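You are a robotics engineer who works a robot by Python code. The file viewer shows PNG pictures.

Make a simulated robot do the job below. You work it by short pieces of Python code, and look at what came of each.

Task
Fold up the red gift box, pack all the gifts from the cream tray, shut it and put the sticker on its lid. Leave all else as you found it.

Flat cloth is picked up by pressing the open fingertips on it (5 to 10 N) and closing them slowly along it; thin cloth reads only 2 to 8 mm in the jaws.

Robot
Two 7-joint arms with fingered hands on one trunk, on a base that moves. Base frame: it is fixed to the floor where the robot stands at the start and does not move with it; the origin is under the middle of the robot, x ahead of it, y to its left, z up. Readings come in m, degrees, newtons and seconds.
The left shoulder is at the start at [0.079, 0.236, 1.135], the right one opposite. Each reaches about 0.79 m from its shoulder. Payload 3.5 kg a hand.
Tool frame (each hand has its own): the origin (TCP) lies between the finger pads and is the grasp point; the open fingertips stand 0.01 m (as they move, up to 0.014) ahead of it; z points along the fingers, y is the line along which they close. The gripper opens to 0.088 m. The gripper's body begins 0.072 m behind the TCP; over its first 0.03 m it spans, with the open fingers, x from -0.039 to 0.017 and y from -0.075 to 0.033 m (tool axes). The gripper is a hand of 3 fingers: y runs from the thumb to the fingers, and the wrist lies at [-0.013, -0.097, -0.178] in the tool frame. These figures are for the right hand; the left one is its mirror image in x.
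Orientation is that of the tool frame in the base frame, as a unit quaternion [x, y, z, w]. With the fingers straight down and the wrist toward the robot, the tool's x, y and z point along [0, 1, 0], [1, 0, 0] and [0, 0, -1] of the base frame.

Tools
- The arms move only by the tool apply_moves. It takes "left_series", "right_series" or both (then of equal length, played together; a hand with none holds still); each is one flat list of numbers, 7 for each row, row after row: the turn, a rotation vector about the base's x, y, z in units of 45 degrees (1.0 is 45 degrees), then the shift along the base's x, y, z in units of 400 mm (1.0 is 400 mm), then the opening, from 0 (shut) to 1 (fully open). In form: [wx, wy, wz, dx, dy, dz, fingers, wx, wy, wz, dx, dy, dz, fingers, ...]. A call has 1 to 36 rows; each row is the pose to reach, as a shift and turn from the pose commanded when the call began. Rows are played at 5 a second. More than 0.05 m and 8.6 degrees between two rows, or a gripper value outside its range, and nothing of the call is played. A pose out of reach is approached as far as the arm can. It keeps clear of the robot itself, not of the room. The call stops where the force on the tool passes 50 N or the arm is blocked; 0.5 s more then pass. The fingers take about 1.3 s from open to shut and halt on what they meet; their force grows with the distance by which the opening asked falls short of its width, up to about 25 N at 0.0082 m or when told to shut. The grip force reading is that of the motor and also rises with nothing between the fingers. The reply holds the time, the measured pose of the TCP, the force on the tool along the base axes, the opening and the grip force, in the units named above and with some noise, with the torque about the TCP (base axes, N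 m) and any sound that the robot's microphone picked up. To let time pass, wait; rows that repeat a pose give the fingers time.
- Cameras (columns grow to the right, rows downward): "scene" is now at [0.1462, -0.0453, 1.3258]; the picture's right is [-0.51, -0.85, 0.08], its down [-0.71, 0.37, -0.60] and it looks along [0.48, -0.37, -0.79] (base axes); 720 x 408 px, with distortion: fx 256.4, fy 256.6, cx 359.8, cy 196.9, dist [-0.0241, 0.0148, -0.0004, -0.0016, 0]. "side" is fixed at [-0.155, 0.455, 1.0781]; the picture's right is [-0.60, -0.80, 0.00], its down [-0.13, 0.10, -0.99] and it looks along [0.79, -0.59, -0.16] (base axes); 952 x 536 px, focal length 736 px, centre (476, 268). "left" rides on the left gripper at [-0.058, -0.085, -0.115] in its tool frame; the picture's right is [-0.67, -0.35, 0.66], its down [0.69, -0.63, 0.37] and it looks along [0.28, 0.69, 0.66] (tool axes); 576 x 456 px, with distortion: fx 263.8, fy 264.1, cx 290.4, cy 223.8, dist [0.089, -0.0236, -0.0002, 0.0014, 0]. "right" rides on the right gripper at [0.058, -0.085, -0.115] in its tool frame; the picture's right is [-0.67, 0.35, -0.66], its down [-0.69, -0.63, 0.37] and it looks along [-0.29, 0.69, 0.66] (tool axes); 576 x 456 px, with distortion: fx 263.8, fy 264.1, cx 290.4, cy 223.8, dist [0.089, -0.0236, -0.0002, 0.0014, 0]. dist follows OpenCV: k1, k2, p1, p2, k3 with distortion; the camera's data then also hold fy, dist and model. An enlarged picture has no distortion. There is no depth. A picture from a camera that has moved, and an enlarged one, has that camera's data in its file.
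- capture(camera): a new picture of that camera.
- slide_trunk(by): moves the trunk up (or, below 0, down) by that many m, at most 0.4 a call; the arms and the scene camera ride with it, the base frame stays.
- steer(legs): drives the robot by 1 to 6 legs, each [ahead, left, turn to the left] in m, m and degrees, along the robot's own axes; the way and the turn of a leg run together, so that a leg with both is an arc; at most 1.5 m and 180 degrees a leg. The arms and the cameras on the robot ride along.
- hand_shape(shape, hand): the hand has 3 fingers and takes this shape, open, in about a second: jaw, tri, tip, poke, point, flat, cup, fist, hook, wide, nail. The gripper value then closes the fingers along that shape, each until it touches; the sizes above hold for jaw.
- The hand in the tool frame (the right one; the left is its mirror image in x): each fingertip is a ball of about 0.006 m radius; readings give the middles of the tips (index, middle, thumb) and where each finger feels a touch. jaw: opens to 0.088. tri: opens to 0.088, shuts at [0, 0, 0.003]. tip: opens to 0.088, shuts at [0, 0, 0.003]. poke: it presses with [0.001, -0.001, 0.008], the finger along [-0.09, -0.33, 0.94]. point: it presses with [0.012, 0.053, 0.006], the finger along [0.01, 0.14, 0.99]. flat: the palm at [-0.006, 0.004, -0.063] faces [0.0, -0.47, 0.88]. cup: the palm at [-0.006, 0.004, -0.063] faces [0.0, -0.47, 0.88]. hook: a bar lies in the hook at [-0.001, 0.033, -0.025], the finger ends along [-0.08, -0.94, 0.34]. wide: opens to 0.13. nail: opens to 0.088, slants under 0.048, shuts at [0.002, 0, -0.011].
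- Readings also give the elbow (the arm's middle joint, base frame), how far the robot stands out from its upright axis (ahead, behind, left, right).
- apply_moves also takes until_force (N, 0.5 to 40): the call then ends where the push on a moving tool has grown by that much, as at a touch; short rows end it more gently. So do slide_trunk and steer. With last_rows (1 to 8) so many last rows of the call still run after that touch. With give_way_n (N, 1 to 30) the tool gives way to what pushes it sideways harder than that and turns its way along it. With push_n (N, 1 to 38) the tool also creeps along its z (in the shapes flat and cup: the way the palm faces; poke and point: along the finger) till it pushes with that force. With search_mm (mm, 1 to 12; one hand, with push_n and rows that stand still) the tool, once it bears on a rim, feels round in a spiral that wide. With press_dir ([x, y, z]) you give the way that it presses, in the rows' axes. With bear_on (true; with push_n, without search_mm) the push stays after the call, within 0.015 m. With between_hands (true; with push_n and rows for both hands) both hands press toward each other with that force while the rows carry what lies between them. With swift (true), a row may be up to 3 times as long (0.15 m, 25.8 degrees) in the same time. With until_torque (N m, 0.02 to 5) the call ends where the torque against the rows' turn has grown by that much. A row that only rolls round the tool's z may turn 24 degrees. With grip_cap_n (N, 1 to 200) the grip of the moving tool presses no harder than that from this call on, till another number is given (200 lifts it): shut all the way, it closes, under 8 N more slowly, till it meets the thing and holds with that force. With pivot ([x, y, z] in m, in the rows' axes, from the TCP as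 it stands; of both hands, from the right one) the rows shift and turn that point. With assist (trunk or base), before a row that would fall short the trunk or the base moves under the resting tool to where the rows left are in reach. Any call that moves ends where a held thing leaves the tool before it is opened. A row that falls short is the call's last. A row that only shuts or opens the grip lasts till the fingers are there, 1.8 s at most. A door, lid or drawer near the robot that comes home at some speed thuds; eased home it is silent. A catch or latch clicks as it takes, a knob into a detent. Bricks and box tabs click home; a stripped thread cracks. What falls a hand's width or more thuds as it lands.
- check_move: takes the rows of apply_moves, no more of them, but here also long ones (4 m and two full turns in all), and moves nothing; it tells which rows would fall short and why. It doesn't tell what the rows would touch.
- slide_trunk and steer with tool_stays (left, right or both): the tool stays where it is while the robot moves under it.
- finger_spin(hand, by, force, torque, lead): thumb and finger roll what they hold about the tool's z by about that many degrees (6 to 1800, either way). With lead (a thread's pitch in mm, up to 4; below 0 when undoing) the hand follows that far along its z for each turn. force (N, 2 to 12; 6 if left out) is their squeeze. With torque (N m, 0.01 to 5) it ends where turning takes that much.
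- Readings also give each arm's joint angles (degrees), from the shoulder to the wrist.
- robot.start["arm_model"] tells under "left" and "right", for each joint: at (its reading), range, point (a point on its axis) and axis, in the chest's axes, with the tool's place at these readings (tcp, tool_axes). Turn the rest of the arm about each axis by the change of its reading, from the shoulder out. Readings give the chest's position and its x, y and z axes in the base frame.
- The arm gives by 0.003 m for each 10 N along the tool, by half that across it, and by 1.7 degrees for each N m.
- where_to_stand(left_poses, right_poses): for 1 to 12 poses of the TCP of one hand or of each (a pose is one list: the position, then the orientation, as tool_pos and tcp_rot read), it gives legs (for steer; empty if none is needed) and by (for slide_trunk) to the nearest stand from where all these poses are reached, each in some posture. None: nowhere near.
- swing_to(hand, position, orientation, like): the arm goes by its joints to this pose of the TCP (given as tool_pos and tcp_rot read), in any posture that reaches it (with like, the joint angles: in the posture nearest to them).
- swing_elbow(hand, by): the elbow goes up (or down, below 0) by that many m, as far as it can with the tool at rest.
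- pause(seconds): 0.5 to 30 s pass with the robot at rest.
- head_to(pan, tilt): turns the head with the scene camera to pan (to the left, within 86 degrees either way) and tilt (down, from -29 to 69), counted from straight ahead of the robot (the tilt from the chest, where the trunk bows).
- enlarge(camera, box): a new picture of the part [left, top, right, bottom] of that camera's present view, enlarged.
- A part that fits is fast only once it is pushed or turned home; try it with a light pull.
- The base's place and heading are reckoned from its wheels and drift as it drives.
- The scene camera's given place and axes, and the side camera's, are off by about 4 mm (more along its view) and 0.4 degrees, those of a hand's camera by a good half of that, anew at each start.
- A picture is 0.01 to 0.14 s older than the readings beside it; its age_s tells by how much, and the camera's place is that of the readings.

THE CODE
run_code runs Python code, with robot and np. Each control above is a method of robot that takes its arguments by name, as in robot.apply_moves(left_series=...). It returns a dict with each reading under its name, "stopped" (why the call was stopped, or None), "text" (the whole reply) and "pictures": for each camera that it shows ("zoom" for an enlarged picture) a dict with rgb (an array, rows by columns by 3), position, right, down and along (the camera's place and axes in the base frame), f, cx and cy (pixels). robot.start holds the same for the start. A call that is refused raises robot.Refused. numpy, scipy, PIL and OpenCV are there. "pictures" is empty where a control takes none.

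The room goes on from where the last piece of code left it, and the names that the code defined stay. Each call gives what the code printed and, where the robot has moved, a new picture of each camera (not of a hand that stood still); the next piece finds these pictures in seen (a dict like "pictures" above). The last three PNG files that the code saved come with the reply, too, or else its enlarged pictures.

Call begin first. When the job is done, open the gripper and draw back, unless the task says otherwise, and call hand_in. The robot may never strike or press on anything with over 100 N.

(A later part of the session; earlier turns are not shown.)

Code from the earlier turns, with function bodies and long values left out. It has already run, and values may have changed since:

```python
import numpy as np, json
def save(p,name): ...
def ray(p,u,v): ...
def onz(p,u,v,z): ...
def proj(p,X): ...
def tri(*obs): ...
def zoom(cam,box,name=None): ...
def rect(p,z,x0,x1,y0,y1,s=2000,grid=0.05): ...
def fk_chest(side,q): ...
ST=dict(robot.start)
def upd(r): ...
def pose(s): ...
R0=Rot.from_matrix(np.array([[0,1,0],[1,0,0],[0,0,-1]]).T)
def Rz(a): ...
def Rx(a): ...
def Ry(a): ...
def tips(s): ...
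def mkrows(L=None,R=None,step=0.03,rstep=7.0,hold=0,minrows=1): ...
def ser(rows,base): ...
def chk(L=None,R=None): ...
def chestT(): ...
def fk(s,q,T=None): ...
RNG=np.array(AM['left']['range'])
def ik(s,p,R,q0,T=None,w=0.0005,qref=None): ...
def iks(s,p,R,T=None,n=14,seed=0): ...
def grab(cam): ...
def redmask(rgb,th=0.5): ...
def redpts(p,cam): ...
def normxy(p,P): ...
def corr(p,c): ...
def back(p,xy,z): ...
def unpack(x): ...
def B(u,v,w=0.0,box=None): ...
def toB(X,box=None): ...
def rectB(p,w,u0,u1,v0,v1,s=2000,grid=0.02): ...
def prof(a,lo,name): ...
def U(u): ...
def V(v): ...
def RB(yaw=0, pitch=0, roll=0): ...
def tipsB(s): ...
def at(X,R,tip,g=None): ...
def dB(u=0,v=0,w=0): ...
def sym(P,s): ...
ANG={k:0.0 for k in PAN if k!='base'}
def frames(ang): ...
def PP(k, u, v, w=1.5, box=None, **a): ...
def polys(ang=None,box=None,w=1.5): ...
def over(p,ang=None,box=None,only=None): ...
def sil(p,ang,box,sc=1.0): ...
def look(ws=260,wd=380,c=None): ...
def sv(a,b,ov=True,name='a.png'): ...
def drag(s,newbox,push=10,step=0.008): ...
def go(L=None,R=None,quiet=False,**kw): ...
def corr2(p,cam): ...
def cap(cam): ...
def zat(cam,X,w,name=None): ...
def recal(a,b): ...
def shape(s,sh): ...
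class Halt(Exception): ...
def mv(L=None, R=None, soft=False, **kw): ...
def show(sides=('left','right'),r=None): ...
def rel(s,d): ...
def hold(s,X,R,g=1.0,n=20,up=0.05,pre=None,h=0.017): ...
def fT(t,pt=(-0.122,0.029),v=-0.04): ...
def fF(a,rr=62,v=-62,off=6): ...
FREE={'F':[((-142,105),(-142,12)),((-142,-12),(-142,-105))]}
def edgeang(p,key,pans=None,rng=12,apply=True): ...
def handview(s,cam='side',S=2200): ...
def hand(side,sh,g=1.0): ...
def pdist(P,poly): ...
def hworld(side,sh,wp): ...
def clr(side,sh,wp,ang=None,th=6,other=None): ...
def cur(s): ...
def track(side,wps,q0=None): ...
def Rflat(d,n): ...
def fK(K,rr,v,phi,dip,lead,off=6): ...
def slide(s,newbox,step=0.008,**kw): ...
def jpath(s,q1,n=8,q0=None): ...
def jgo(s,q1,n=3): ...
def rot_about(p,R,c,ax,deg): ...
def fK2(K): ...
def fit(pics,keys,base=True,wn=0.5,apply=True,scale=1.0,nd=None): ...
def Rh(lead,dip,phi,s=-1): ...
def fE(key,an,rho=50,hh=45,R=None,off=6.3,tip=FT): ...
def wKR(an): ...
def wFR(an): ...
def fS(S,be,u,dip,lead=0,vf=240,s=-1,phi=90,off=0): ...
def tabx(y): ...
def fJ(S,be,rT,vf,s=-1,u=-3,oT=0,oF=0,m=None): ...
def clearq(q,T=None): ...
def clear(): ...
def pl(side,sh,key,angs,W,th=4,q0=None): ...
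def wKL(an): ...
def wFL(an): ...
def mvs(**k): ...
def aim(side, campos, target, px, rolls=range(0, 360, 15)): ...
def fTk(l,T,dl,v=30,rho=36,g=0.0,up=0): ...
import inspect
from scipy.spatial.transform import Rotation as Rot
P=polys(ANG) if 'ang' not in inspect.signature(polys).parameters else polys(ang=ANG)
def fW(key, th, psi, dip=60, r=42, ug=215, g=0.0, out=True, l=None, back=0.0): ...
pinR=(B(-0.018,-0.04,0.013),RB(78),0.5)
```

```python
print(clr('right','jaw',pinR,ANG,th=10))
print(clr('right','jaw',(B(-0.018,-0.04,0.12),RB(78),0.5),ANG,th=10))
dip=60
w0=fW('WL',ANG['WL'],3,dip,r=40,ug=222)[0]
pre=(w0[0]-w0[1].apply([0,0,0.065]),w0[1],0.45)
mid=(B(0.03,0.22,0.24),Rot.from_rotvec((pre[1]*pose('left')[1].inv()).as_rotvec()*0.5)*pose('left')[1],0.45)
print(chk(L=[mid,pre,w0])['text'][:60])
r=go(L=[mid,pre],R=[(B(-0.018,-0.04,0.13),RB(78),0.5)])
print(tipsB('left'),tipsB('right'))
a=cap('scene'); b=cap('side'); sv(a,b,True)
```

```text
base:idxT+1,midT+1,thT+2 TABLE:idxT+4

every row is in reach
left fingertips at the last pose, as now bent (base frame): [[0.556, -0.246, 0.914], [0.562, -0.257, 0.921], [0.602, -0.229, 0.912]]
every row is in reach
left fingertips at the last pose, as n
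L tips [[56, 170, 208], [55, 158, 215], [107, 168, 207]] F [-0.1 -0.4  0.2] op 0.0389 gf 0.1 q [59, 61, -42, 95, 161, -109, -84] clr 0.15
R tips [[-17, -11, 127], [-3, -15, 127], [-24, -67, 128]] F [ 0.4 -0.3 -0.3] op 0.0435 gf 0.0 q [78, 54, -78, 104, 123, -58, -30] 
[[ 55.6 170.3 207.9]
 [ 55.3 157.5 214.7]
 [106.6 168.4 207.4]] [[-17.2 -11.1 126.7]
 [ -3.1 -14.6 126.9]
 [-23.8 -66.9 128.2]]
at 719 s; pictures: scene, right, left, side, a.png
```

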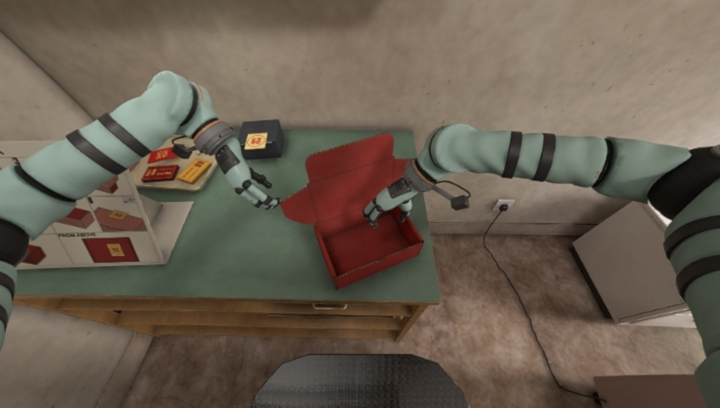

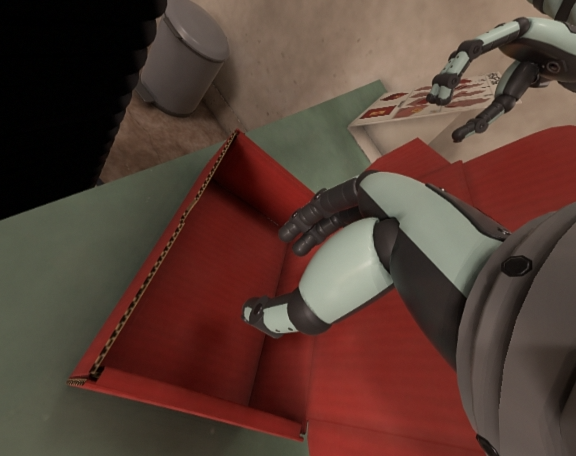

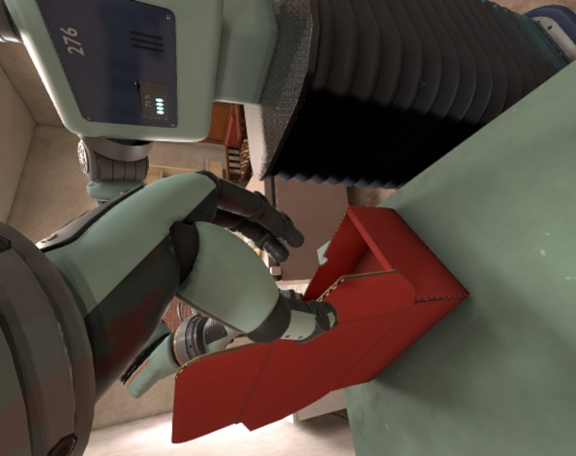

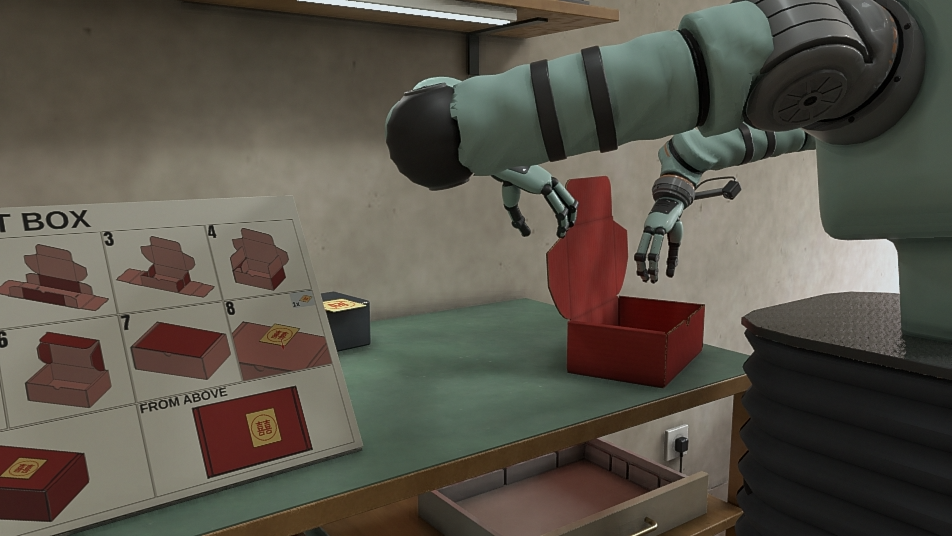

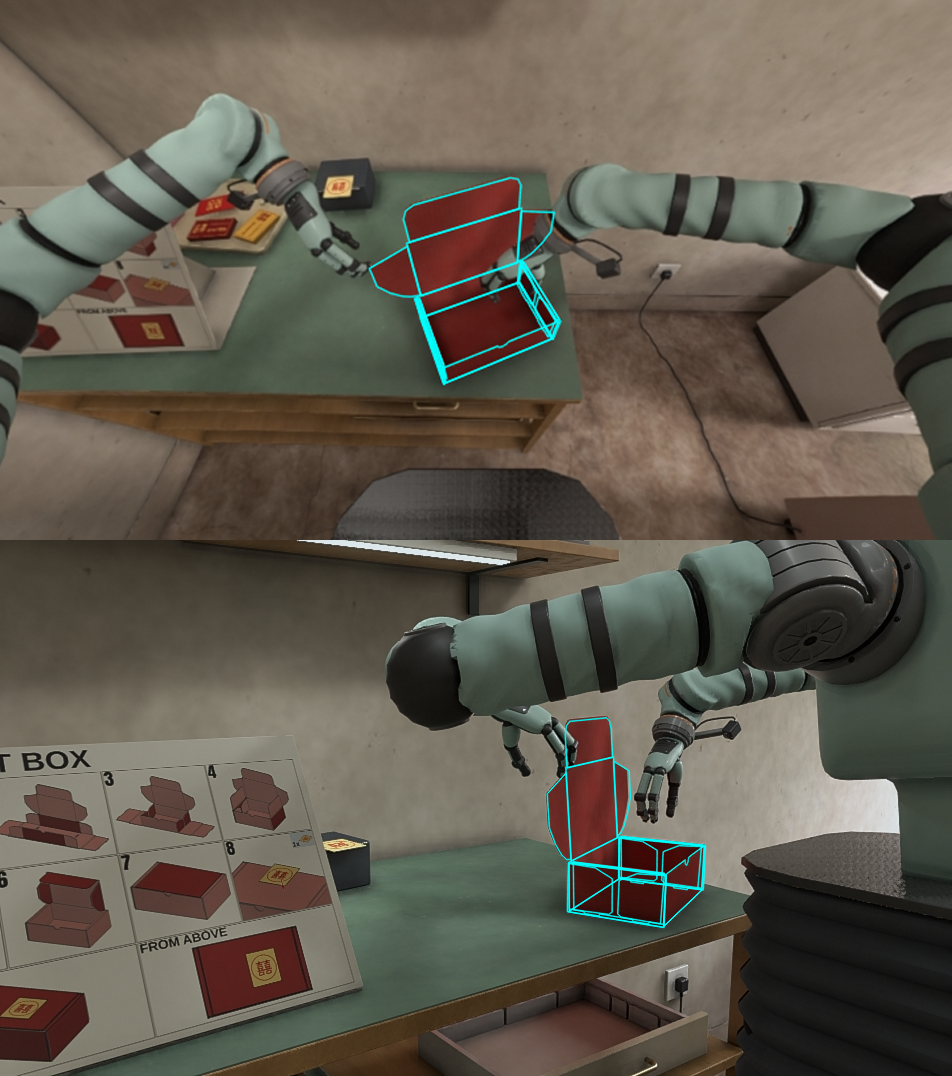

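```python
hold('right',B(-0.018,-0.04),RB(78),g=0.5,n=22,up=0.06)
print(ST['text'][-600:])
r=go(L=[(w0[0],w0[1],0.45)])
r=mv(L=[(w0[0],w0[1],0.0)],minrows=6,hold=2,grip_cap_n=15)
print(ST['left_touch'] if 'left_touch' in ST else '', tipsB('left'))
a=cap('scene'); b=cap('side'); sv(a,b,True)
```

```text
> right_touch: [[0.0083, 0.0283, 0.0093], [-0.0076, 0.0273, 0.0093], [0.0031, -0.0321, 0.0103]]
R tips [[-16, -10, 8], [-4, -14, 10], [-24, -66, 11]] F [-2.2 -0.7 23.8] op 0.0435 gf 0.0 q [67, 45, -80, 92, 115, -51, -42] 
0.0023]]
right_touch: [[0.0083, 0.0283, 0.0093], [-0.0076, 0.0273, 0.0093], [0.0031, -0.0321, 0.0103]]
right_joint angles: [66.6, 44.7, -80.2, 91.8, 115.3, -50.9, -41.5]
right_elbow: [0.4393, -0.7546, 1.0576]
right joints allow a turn about the tool's z of: [20.0, -210.0]
trunk travel left (down, up): [-0.231, 0.223]
robot x, y, heading: [0.1274, -0.373, -0.7]
stands out: [0.563, 0.243, 0.527, 0.446]
chest position: [0.1393, -0.3755, 1.1542]
chest axes: [[0.991, -0.0079, -0.1336], [0.0079, 1.0, -0.0005], [0.1336, -0.0006, 0.991]]
head pan, tilt: [0.0, 45.1]
stops so far: 2, the hardest at 53 N
L tips [[55, 139, 152], [55, 126, 159], [106, 137, 151]] F [-0.2 -0.7  0.5] op 0.0389 gf 0.0 q [56, 52, -44, 89, 153, -107, -88] clr 0.15
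  > left_touch: [[-0.0048, 0.0024, 0.0042], [0.0097, 0.0008, 0.0035], [-0.0003, -0.0022, 0.0027]]
L tips [[74, 141, 150], [74, 129, 157], [86, 138, 152]] F [-1.4 -0.3 -1.3] op 0.0 gf 15.2 q [56, 52, -44, 90, 152, -106, -88] clr 0.15
[[-0.0048, 0.0024, 0.0042], [0.0097, 0.0008, 0.0035], [-0.0003, -0.0022, 0.0027]] [[ 74.1 141.2 150.1]
 [ 74.3 129.3 157.4]
 [ 86.5 137.9 151.8]]
at 728 s; pictures: scene, right, left, side, a.png
```

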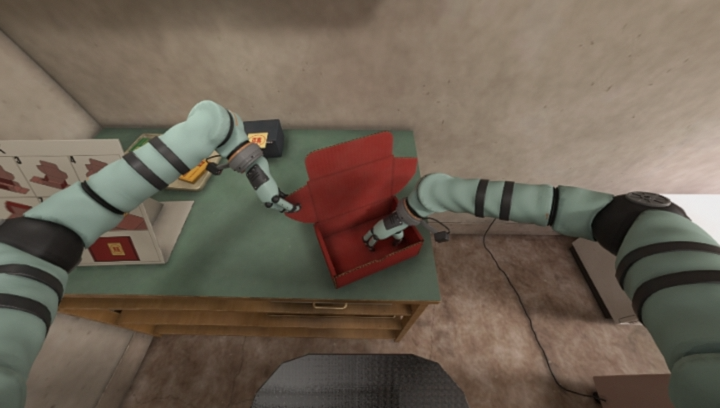

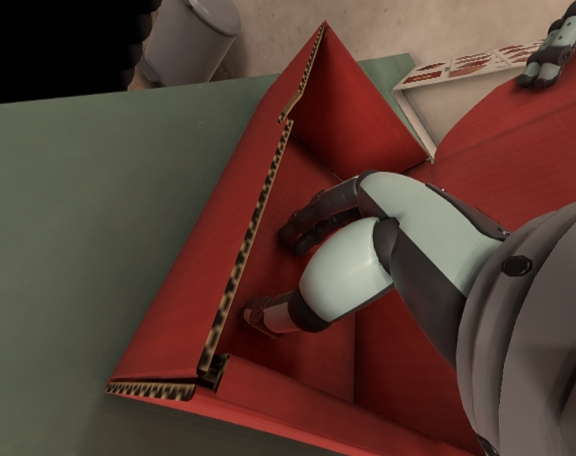

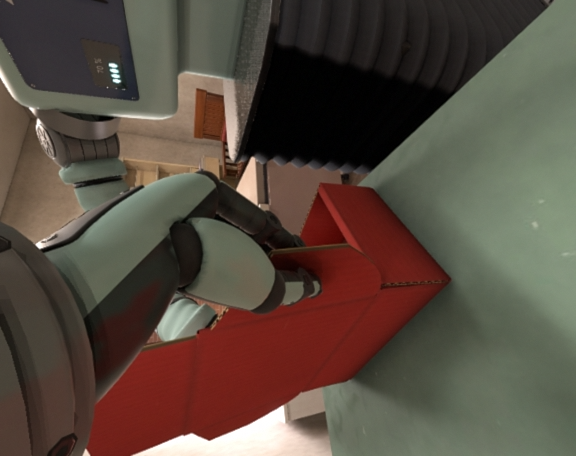

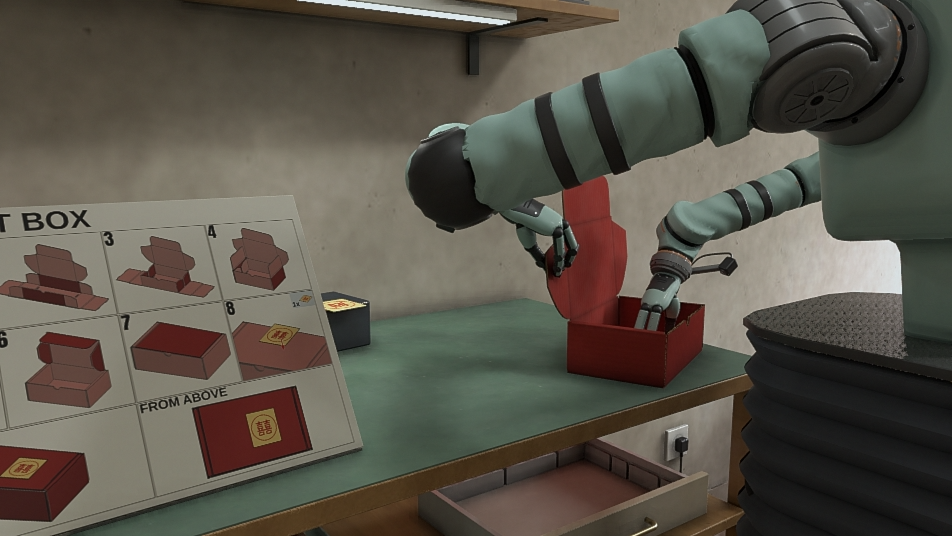

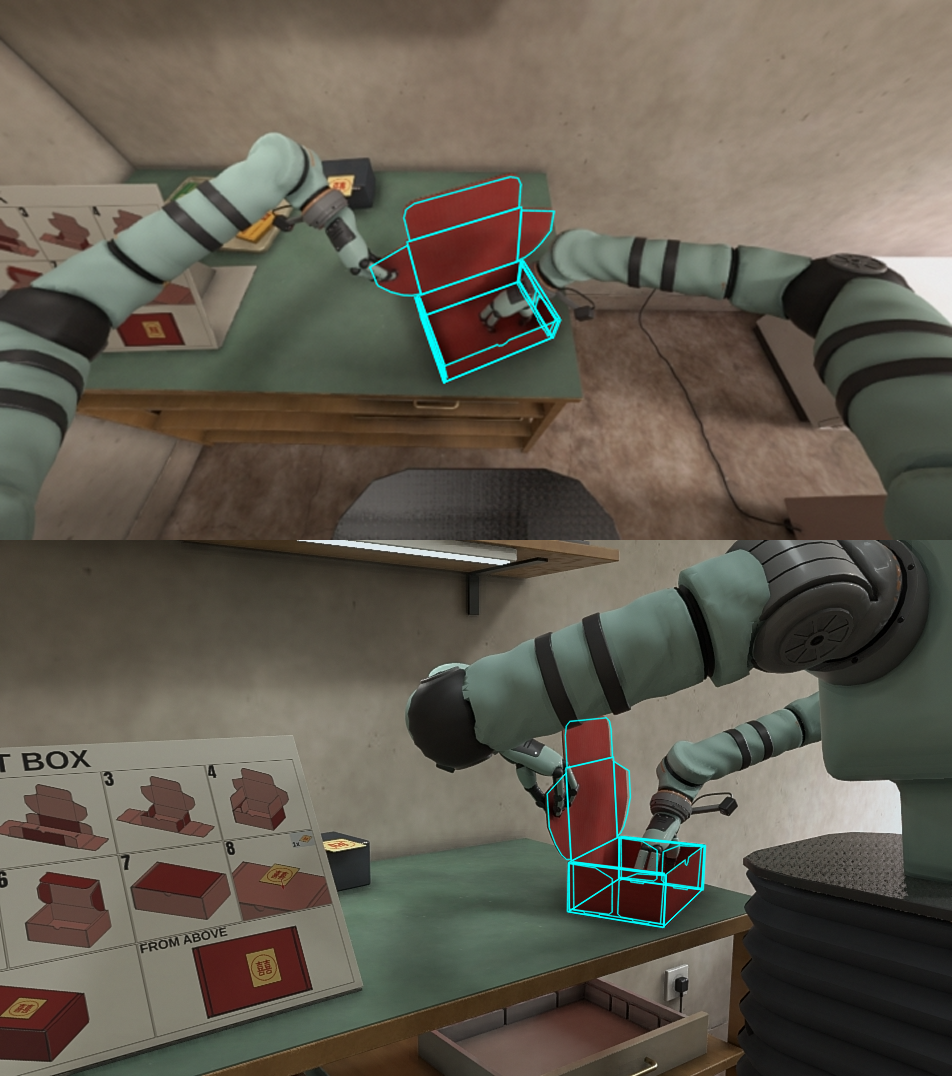

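```python
def foldW(side,key,seq,dip=60,r=40,ug=222,l=None):
    for t,p in seq:
        w,a=fW(key,t,p,dip,r=r,ug=ug,l=l)
        mv(**{side[0].upper():[w]},step=0.006,rstep=4,quiet=True)
        print(t,p,'F',np.round(toB(B(0,0,0)+np.array(ST[side+'_wrist_force']))*1,1),'M',np.round(ST[side+'_moment'],2),'op',ST[side+'_opening'],'other',np.round(ST[('right' if side=='left' else 'left')+'_wrist_force'],1))
foldW('left','WL',[(10,14),(22,26),(35,38),(50,51),(70,68)])
ANG['WL']=70
a=cap('scene'); b=cap('side'); sv(a,b,True)
```

```text
10 14 F [0.1 2.7 0. ] M [ 0.    0.02 -0.06] op 0.0 other [-1.5 -0.2 20.9]
22 26 F [ 1.   1.2 -2.7] M [ 0.    0.01 -0.02] op 0.0 other [-1.  -0.7 23.1]
35 38 F [ 0.8  1.8 -5.3] M [0.   0.01 0.  ] op 0.0 other [-1.2 -2.3 22. ]
50 51 F [ 0.9  0.7 -5.5] M [-0.02  0.03 -0.01] op 0.0 other [-1.4 -0.2 24.8]
70 68 F [ 0.4  1.8 -6.2] M [ 0.01 -0.01 -0.01] op 0.0 other [-1.1  0.6 21.1]
at 734 s; pictures: scene, left, side, a.png
```

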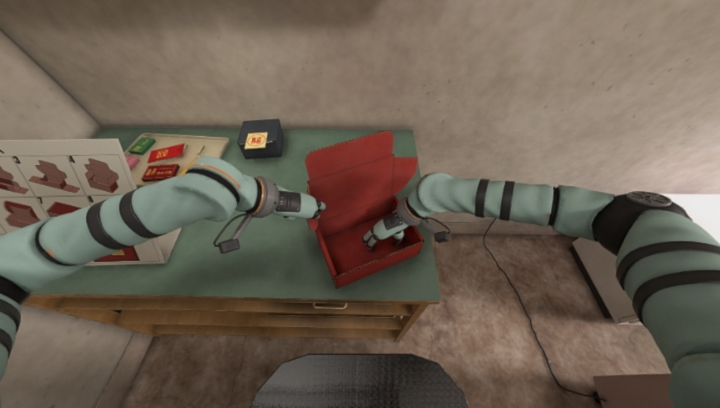

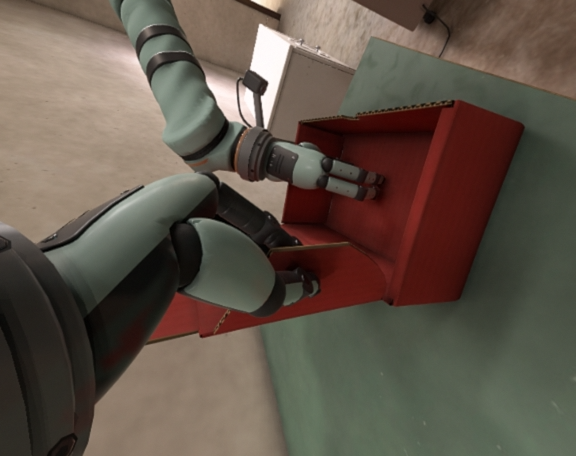

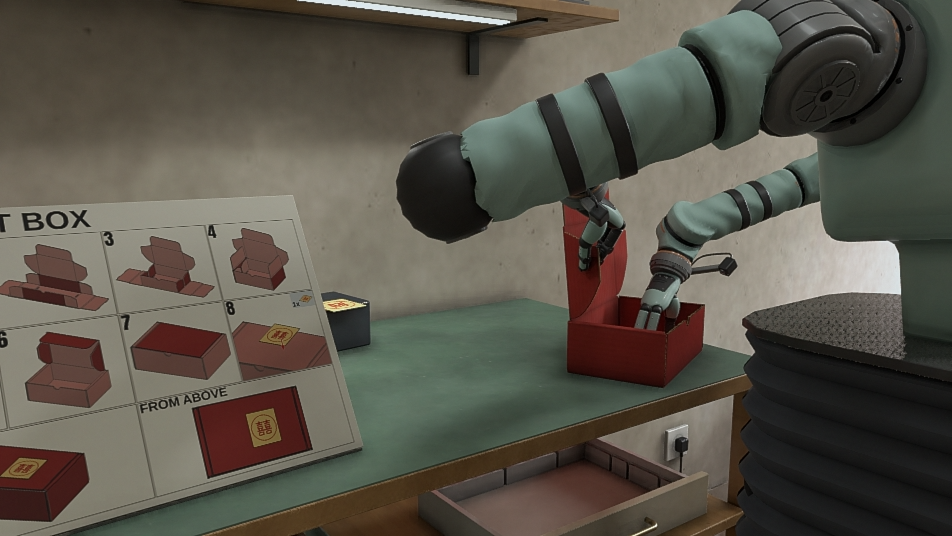

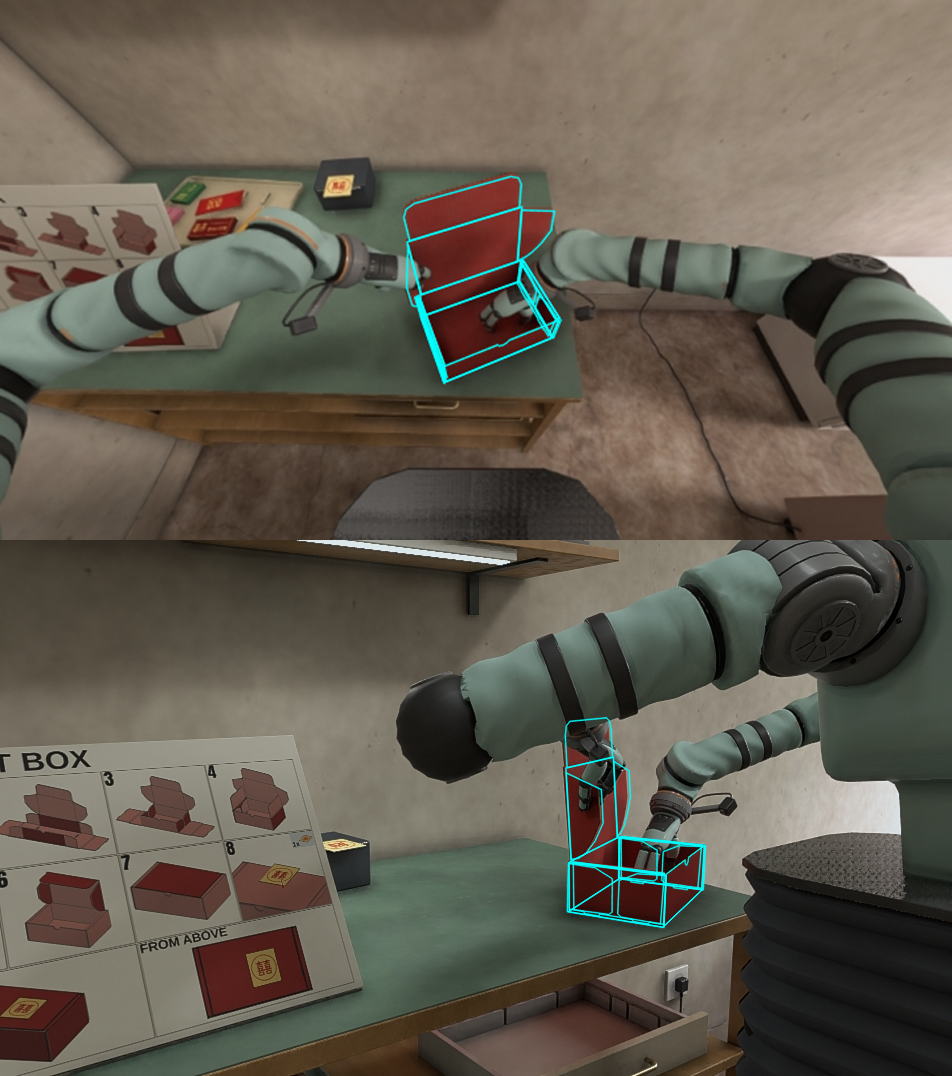

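```python
seq=[(85,82),(100,95),(115,108),(130,120)]
WA=[fW('WL',t,p,60,r=40,ug=222) for t,p in seq]
print(chk(L=[w for w,a in WA])['text'][:40])
for w,a in WA: print(a,clr('left','jaw',w,dict(ANG,**a),th=10,other=cur('right')))
foldW('left','WL',seq)
ANG['WL']=130
a=cap('scene'); b=cap('side'); c=cap('right')
sv(a,c,True)
```

```text
every row is in reach
left fingertips at the last pose, as now bent (base frame): [[0.577, -0.317, 0.915], [0.584, -0.308, 0.92], [0.57, -0.308, 0.918]]
every row is in reach
left fingertips at
{'WL': 85} WL:idxT-2,midT-1,thT+0
{'WL': 100} WL:idxT-2,midT-1,idxD-1
{'WL': 115} WL:idxT-2,idxD-1,midT-1
{'WL': 130} lid:midM+9 WL:idxT-2,idxD-1,idxM-1
85 82 F [ 0.1  1.4 -2.9] M [ 0.02 -0.01  0.04] op 0.0 other [-1.8 -0.6 22.8]
100 95 F [ 0.2  2.4 -0.7] M [ 0.   -0.02  0.03] op 0.0 other [-0.3 -1.7 22.9]
115 108 F [ 0.3  2.3 -1.8] M [-0.01  0.    0.03] op 0.0 other [-1.  -1.3 22.6]
130 120 F [-1.2  3.2  2.2] M [0.03 0.01 0.06] op 0.0 other [-0.1 -2.7 22.2]
Traceback (most recent call last):
  File "code97", line 8, in <module>
    sv(a,c,True)
    ~~^^^^^^^^^^
  File "code24", line 79, in sv
    save(np.vstack([cv2.resize(A,(952,540),interpolation=cv2.INTER_CUBIC),Bb]),name)
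         ~~~~~~~~~^^^^^^^^^^^^^^^^^^^^^^^^^^^^^^^^^^^^^^^^^^^^^^^^^^^^^^^^^^^^
ValueError: all the input array dimensions except for the concatenation axis must match exactly, but along dimension 1, the array at index 0 has size 952 and the array at index 1 has size 576
at 739 s; pictures: scene, left, side
```

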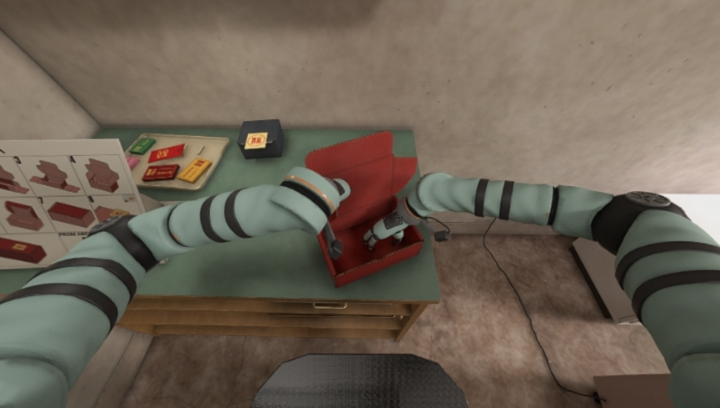

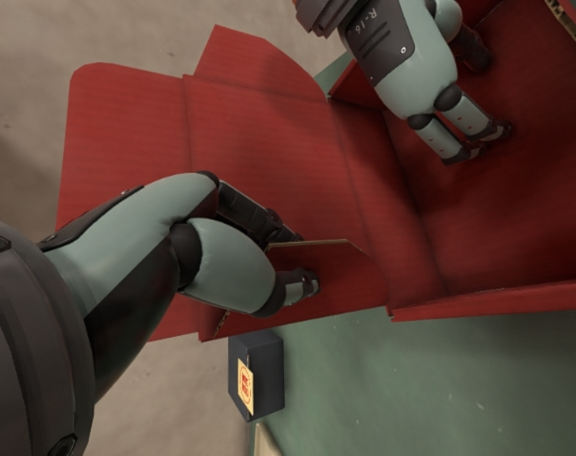

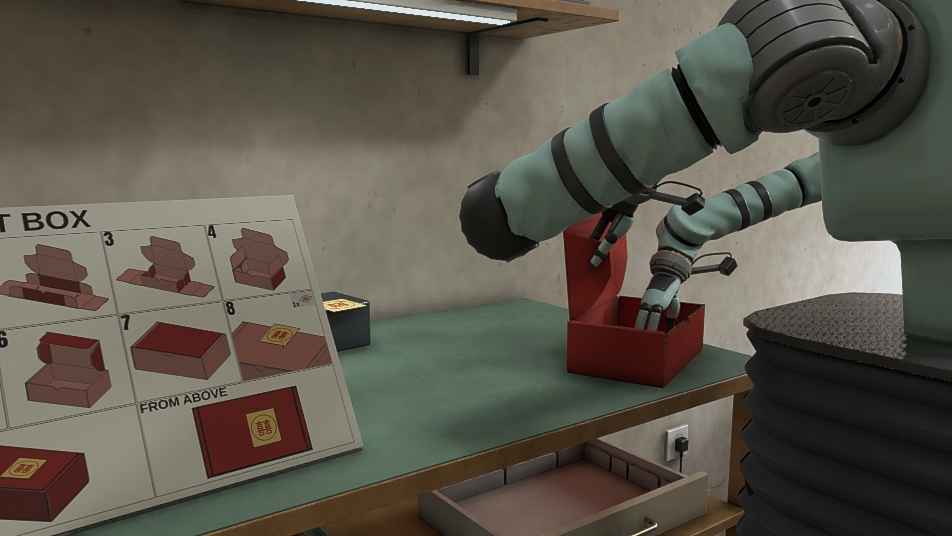

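```python
foldW('left','WL',[(115,110),(100,98),(90,90)])
w=fW('WL',90,90,60,r=40,ug=222)[0]
mv(L=[(w[0],w[1],0.4)],minrows=4,hold=1,quiet=True)
ANG['WL']=90
a=cap('scene'); c=cap('left'); d=cap('right')
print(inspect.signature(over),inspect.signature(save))
go(L=[(w[0]-w[1].apply([0,0,0.07]),w[1],0.4)])
c=cap('left'); d=cap('right')
print(edgeang(c,'WL',apply=False),edgeang(d,'WL',apply=False))
save(np.hstack([over(c),over(d)]),'a.png')
```

```text
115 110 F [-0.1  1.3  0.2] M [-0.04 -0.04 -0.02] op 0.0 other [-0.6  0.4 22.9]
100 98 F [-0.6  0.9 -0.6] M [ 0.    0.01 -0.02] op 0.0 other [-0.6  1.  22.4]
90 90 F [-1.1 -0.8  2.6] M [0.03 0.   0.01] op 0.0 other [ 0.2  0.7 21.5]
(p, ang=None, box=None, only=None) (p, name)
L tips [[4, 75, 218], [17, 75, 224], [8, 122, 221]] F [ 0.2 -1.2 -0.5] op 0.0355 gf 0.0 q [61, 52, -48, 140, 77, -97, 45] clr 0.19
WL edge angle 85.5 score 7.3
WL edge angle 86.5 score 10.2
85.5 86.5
at 747 s; pictures: scene, left, side, a.png
```

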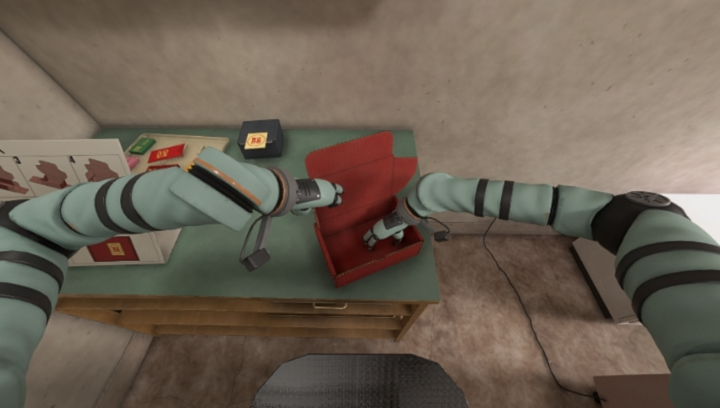

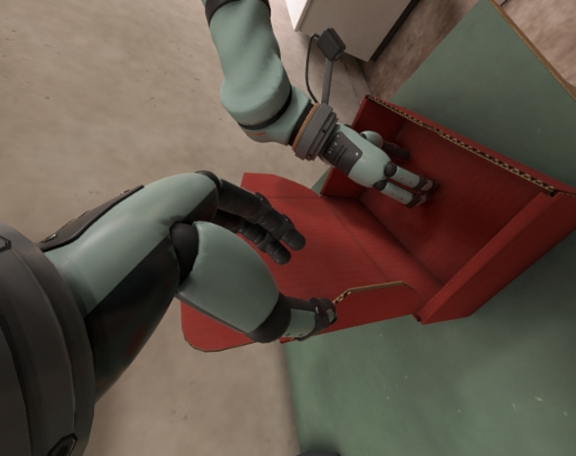

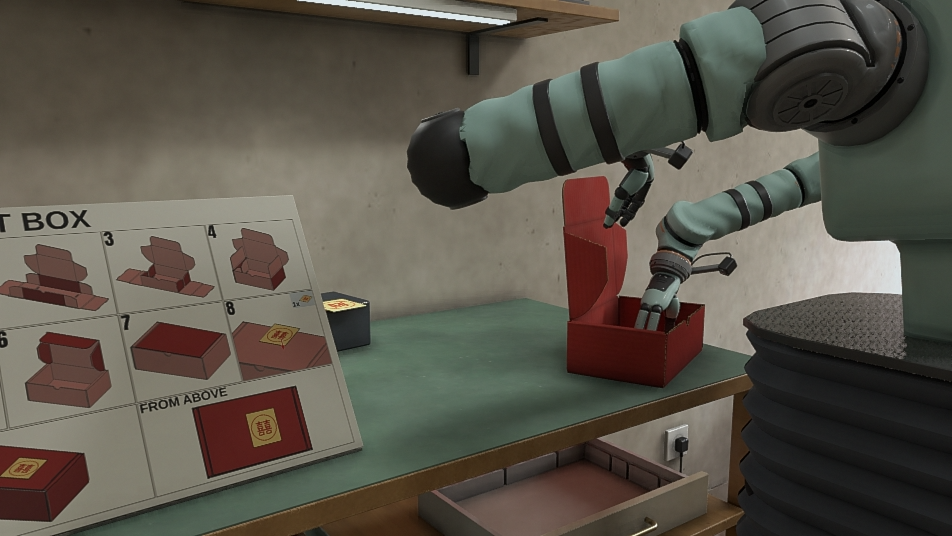

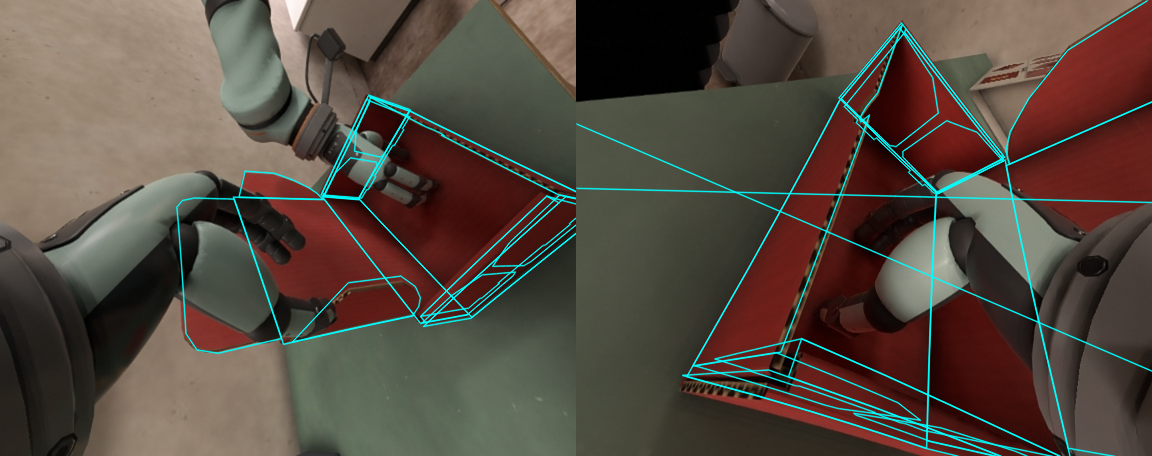

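```python
ANG['WL']=86
b=cap('side'); print(edgeang(b,'lid',pans=['lid','T'],apply=True))
for dip,r_ in ((60,40),(60,46),(50,46)):
    seq=[(86,86),(115,110),(130,121),(141,129)]
    WA=[fW('WL',t,p,dip,r=r_,ug=222) for t,p in seq]
    chk(L=[w for w,a in WA])
    for w,a in WA[2:]: print(dip,r_,a,clr('left','jaw',w,dict(ANG,**a),th=12,other=cur('right')))
```

```text
Traceback (most recent call last):
  File "code99", line 2, in <module>
    b=cap('side'); print(edgeang(b,'lid',pans=['lid','T'],apply=True))
                         ~~~~~~~^^^^^^^^^^^^^^^^^^^^^^^^^^^^^^^^^^^^^
  File "code38", line 18, in edgeang
    for p0,p1 in FREE[k]:
                 ~~~~^^^
KeyError: 'lid'
at 747 s; pictures: none, as the robot has not moved
```

```python
print(FREE.keys())
print(edgeang(b,'lid',pans=['T'],apply=True))
for dip,r_ in ((60,40),(60,46),(50,46)):
    seq=[(86,86),(115,110),(130,121),(141,129)]
    WA=[fW('WL',t,p,dip,r=r_,ug=222) for t,p in seq]
    chk(L=[w for w,a in WA])
    for w,a in WA[2:]: print(dip,r_,a,clr('left','jaw',w,dict(ANG,**a),th=12,other=cur('right')))
```

```text
dict_keys(['F', 'FL', 'KL', 'WL', 'IL', 'SL', 'FR', 'KR', 'WR', 'IR', 'SR', 'T'])
lid edge angle 6.9 score 6.6
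6.850000000000001
every row is in reach
left fingertips at the last pose, as now bent (base frame): [[0.589, -0.334, 0.911], [0.594, -0.324, 0.919], [0.549, -0.308, 0.912]]
60 40 {'WL': 130} lid:midM+9,midD+10,midP+10 WL:idxT-2,idxD-1,idxM-1
60 40 {'WL': 141} lid:midP+1,midM+2,midD+3 T:midP+10 WL:idxT-3,idxD-2,idxM-2
every row is in reach
left fingertips at the last pose, as now bent (base frame): [[0.587, -0.34, 0.911], [0.592, -0.33, 0.918], [0.548, -0.314, 0.912]]
60 46 {'WL': 130} WL:idxT-2,idxD-1,idxM-1
60 46 {'WL': 141} lid:midP+5,midM+5,midD+7 WL:idxT-3,idxD-2,idxM-2
every row is in reach
left fingertips at the last pose, as now bent (base frame): [[0.588, -0.339, 0.91], [0.592, -0.33, 0.92], [0.548, -0.314, 0.912]]
50 46 {'WL': 130} WL:idxT-2,idxD-1,idxM-1
50 46 {'WL': 141} lid:midM+8,midD+8,midP+9 WL:idxT-2,idxM-2,idxD-2
at 747 s; pictures: scene, side
```

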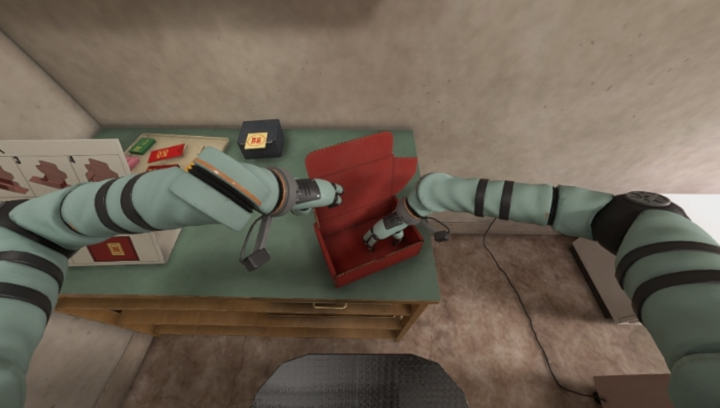

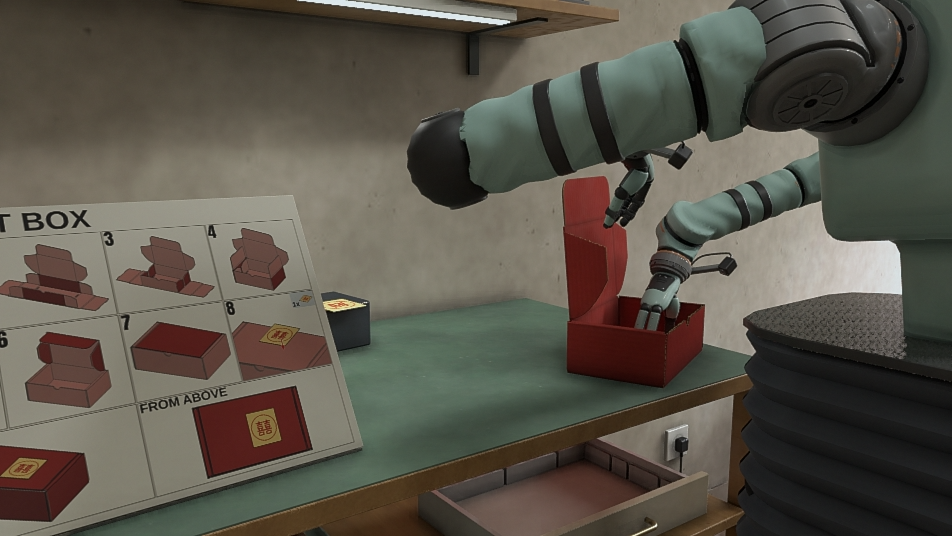

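```python
ANG['lid']=-4.2
w=fW('WL',86,86,50,r=45,ug=222)[0]
go(L=[(w[0]-w[1].apply([0,0,0.06]),w[1],0.35),(w[0],w[1],0.35)])
mv(L=[(w[0],w[1],0.0)],minrows=5,hold=2)
foldW('left','WL',[(100,98),(115,110),(130,122),(139,130)],dip=50,r=45)
c=cap('left')
foldW('left','WL',[(125,119),(108,105),(93,93)],dip=50,r=45)
w=fW('WL',93,93,50,r=45,ug=222)[0]
mv(L=[(w[0],w[1],0.35)],minrows=4,hold=1,quiet=True)
ANG['WL']=92
go(L=[(w[0]-w[1].apply([0,0,0.06]),w[1],0.35)])
c=cap('left'); d=cap('right'); b=cap('side')
print(edgeang(c,'WL',apply=False),edgeang(d,'WL',apply=False))
save(np.hstack([over(c),over(b)[:456,350:926]]),'a.png')
```

```text
L tips [[29, 80, 156], [41, 79, 165], [37, 123, 159]] F [-0.5  0.3  0.7] op 0.0299 gf 0.1 q [26, 23, -25, 136, 57, -108, 4] clr 0.23
  > left_touch: [[-0.0065, 0.0017, 0.0023], [0.0096, 0.003, 0.0023], [-0.0012, -0.0008, 0.0002]]
L tips [[29, 98, 154], [42, 94, 163], [34, 108, 157]] F [-0.6  0.2  1.9] op 0.005 gf 15.5 q [26, 23, -25, 136, 57, -107, 3] clr 0.24
100 98 F [-0.5  1.1  1.2] M [-0.04 -0.02  0.04] op 0.0049 other [ 1.3  0.7 23.1]
115 110 F [0.5 1.6 0.3] M [ 0.   -0.02  0.02] op 0.0048 other [-1.1  0.  22.8]
130 122 F [ 1.7  3.5 -2.1] M [ 0.   -0.01  0.05] op 0.0047 other [-0.4 -0.9 23.1]
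139 130 F [ 1.1  4.1 -0.3] M [0.01 0.03 0.03] op 0.0042 other [ 0.7 -2.  22.2]
125 119 F [ 0.4  2.6 -0.3] M [ 0.03 -0.03 -0.02] op 0.0042 other [ 1.3 -0.4 22.1]
108 105 F [ 0.9  0.7 -0.7] M [-0.05 -0.02  0.01] op 0.0038 other [ 0.6  1.5 23. ]
93 93 F [ 1.9  0.6 -2.5] M [ 0.05  0.   -0.01] op 0.0018 other [ 0.3  1.3 22.5]
L tips [[-4, 71, 205], [8, 71, 213], [-2, 115, 208]] F [ 0.4 -0.3 -0.7] op 0.0298 gf 0.2 q [39, 23, -34, 143, 68, -133, 37] clr 0.21
WL edge angle 93.5 score 6.6
WL edge angle 92.5 score 11.3
93.5 92.5
at 764 s; pictures: scene, left, side, a.png
```

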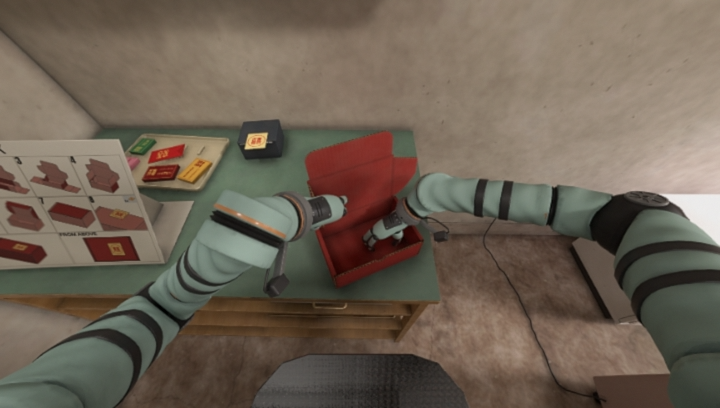

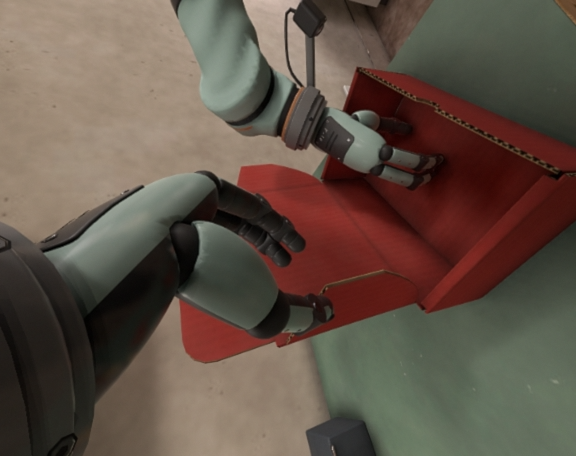

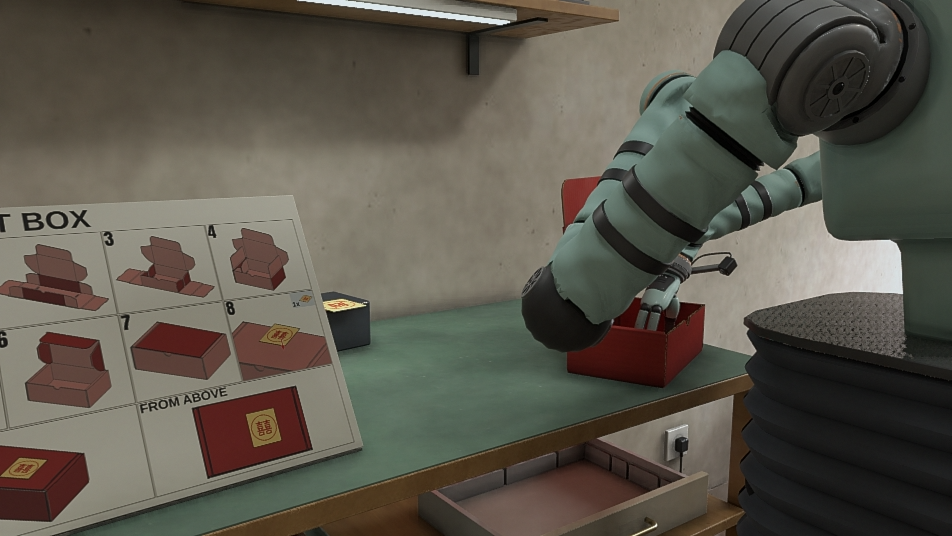

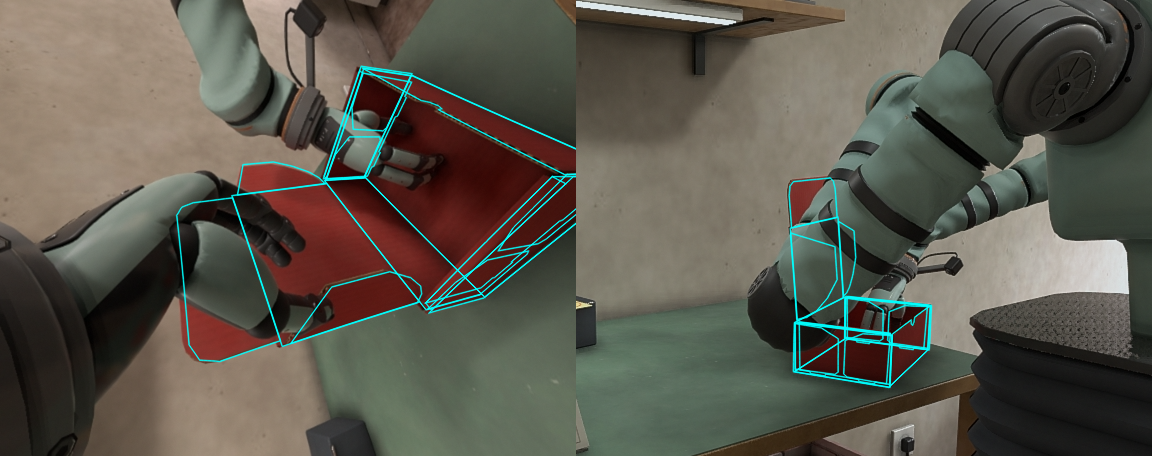

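```python
ANG['WL']=93; ANG['lid']=-4.6
hl=(np.array([0.50,-0.13,1.0]),Rz(-80)*R0,0.5)
print(chk(L=[hl])['text'][:30])
p,_=pose('right')[:2]
g1=(B(-0.012,-0.1042,0.052),RB(90),0.4)
print(clr('right','jaw',g1,ANG,th=12))
go(L=[hl],R=[(B(-0.018,-0.04,0.115),RB(78),0.5)])
go(R=[(B(-0.012,-0.1042,0.115),RB(90),0.4),g1])
mv(R=[(g1[0],g1[1],0.0)],minrows=5,hold=2,grip_cap_n=18)
a=cap('scene'); b=cap('side'); sv(a,b,True)
```

```text
every row is in reach
left fingertips at the last pose, as now bent (base frame): [[0.5, -0.154, 0.998], [0.514, -0.151, 0.998], [0.498, -0.109, 0.998]]
every row is in reach
left fin

L tips [[34, 241, 238], [49, 238, 236], [51, 295, 237]] F [0.1 0.6 0.5] op 0.0424 gf 0.0 q [28, 53, 7, 125, 139, -126, 17] clr 0.22
R tips [[-18, -13, 112], [-4, -16, 111], [-25, -69, 114]] F [0.4 0.2 0.5] op 0.0437 gf 0.1 q [76, 53, -78, 103, 121, -57, -30] 
R tips [[-17, -81, 49], [-3, -81, 49], [-12, -129, 49]] F [ 0.1 -0.8 -0.1] op 0.035 gf 0.0 q [68, 50, -74, 86, 134, -70, -58] 
  > right_touch: [[0.0067, 0.0051, 0.0042], [-0.0079, 0.0042, 0.0032], [0.0015, -0.0052, 0.0016]]
R tips [[-20, -96, 48], [-4, -95, 48], [-13, -113, 49]] F [-0.1 -0.5  0.4] op 0.0046 gf 17.8 q [68, 49, -74, 86, 133, -70, -58]
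at 771 s; pictures: scene, right, left, side, a.png
```

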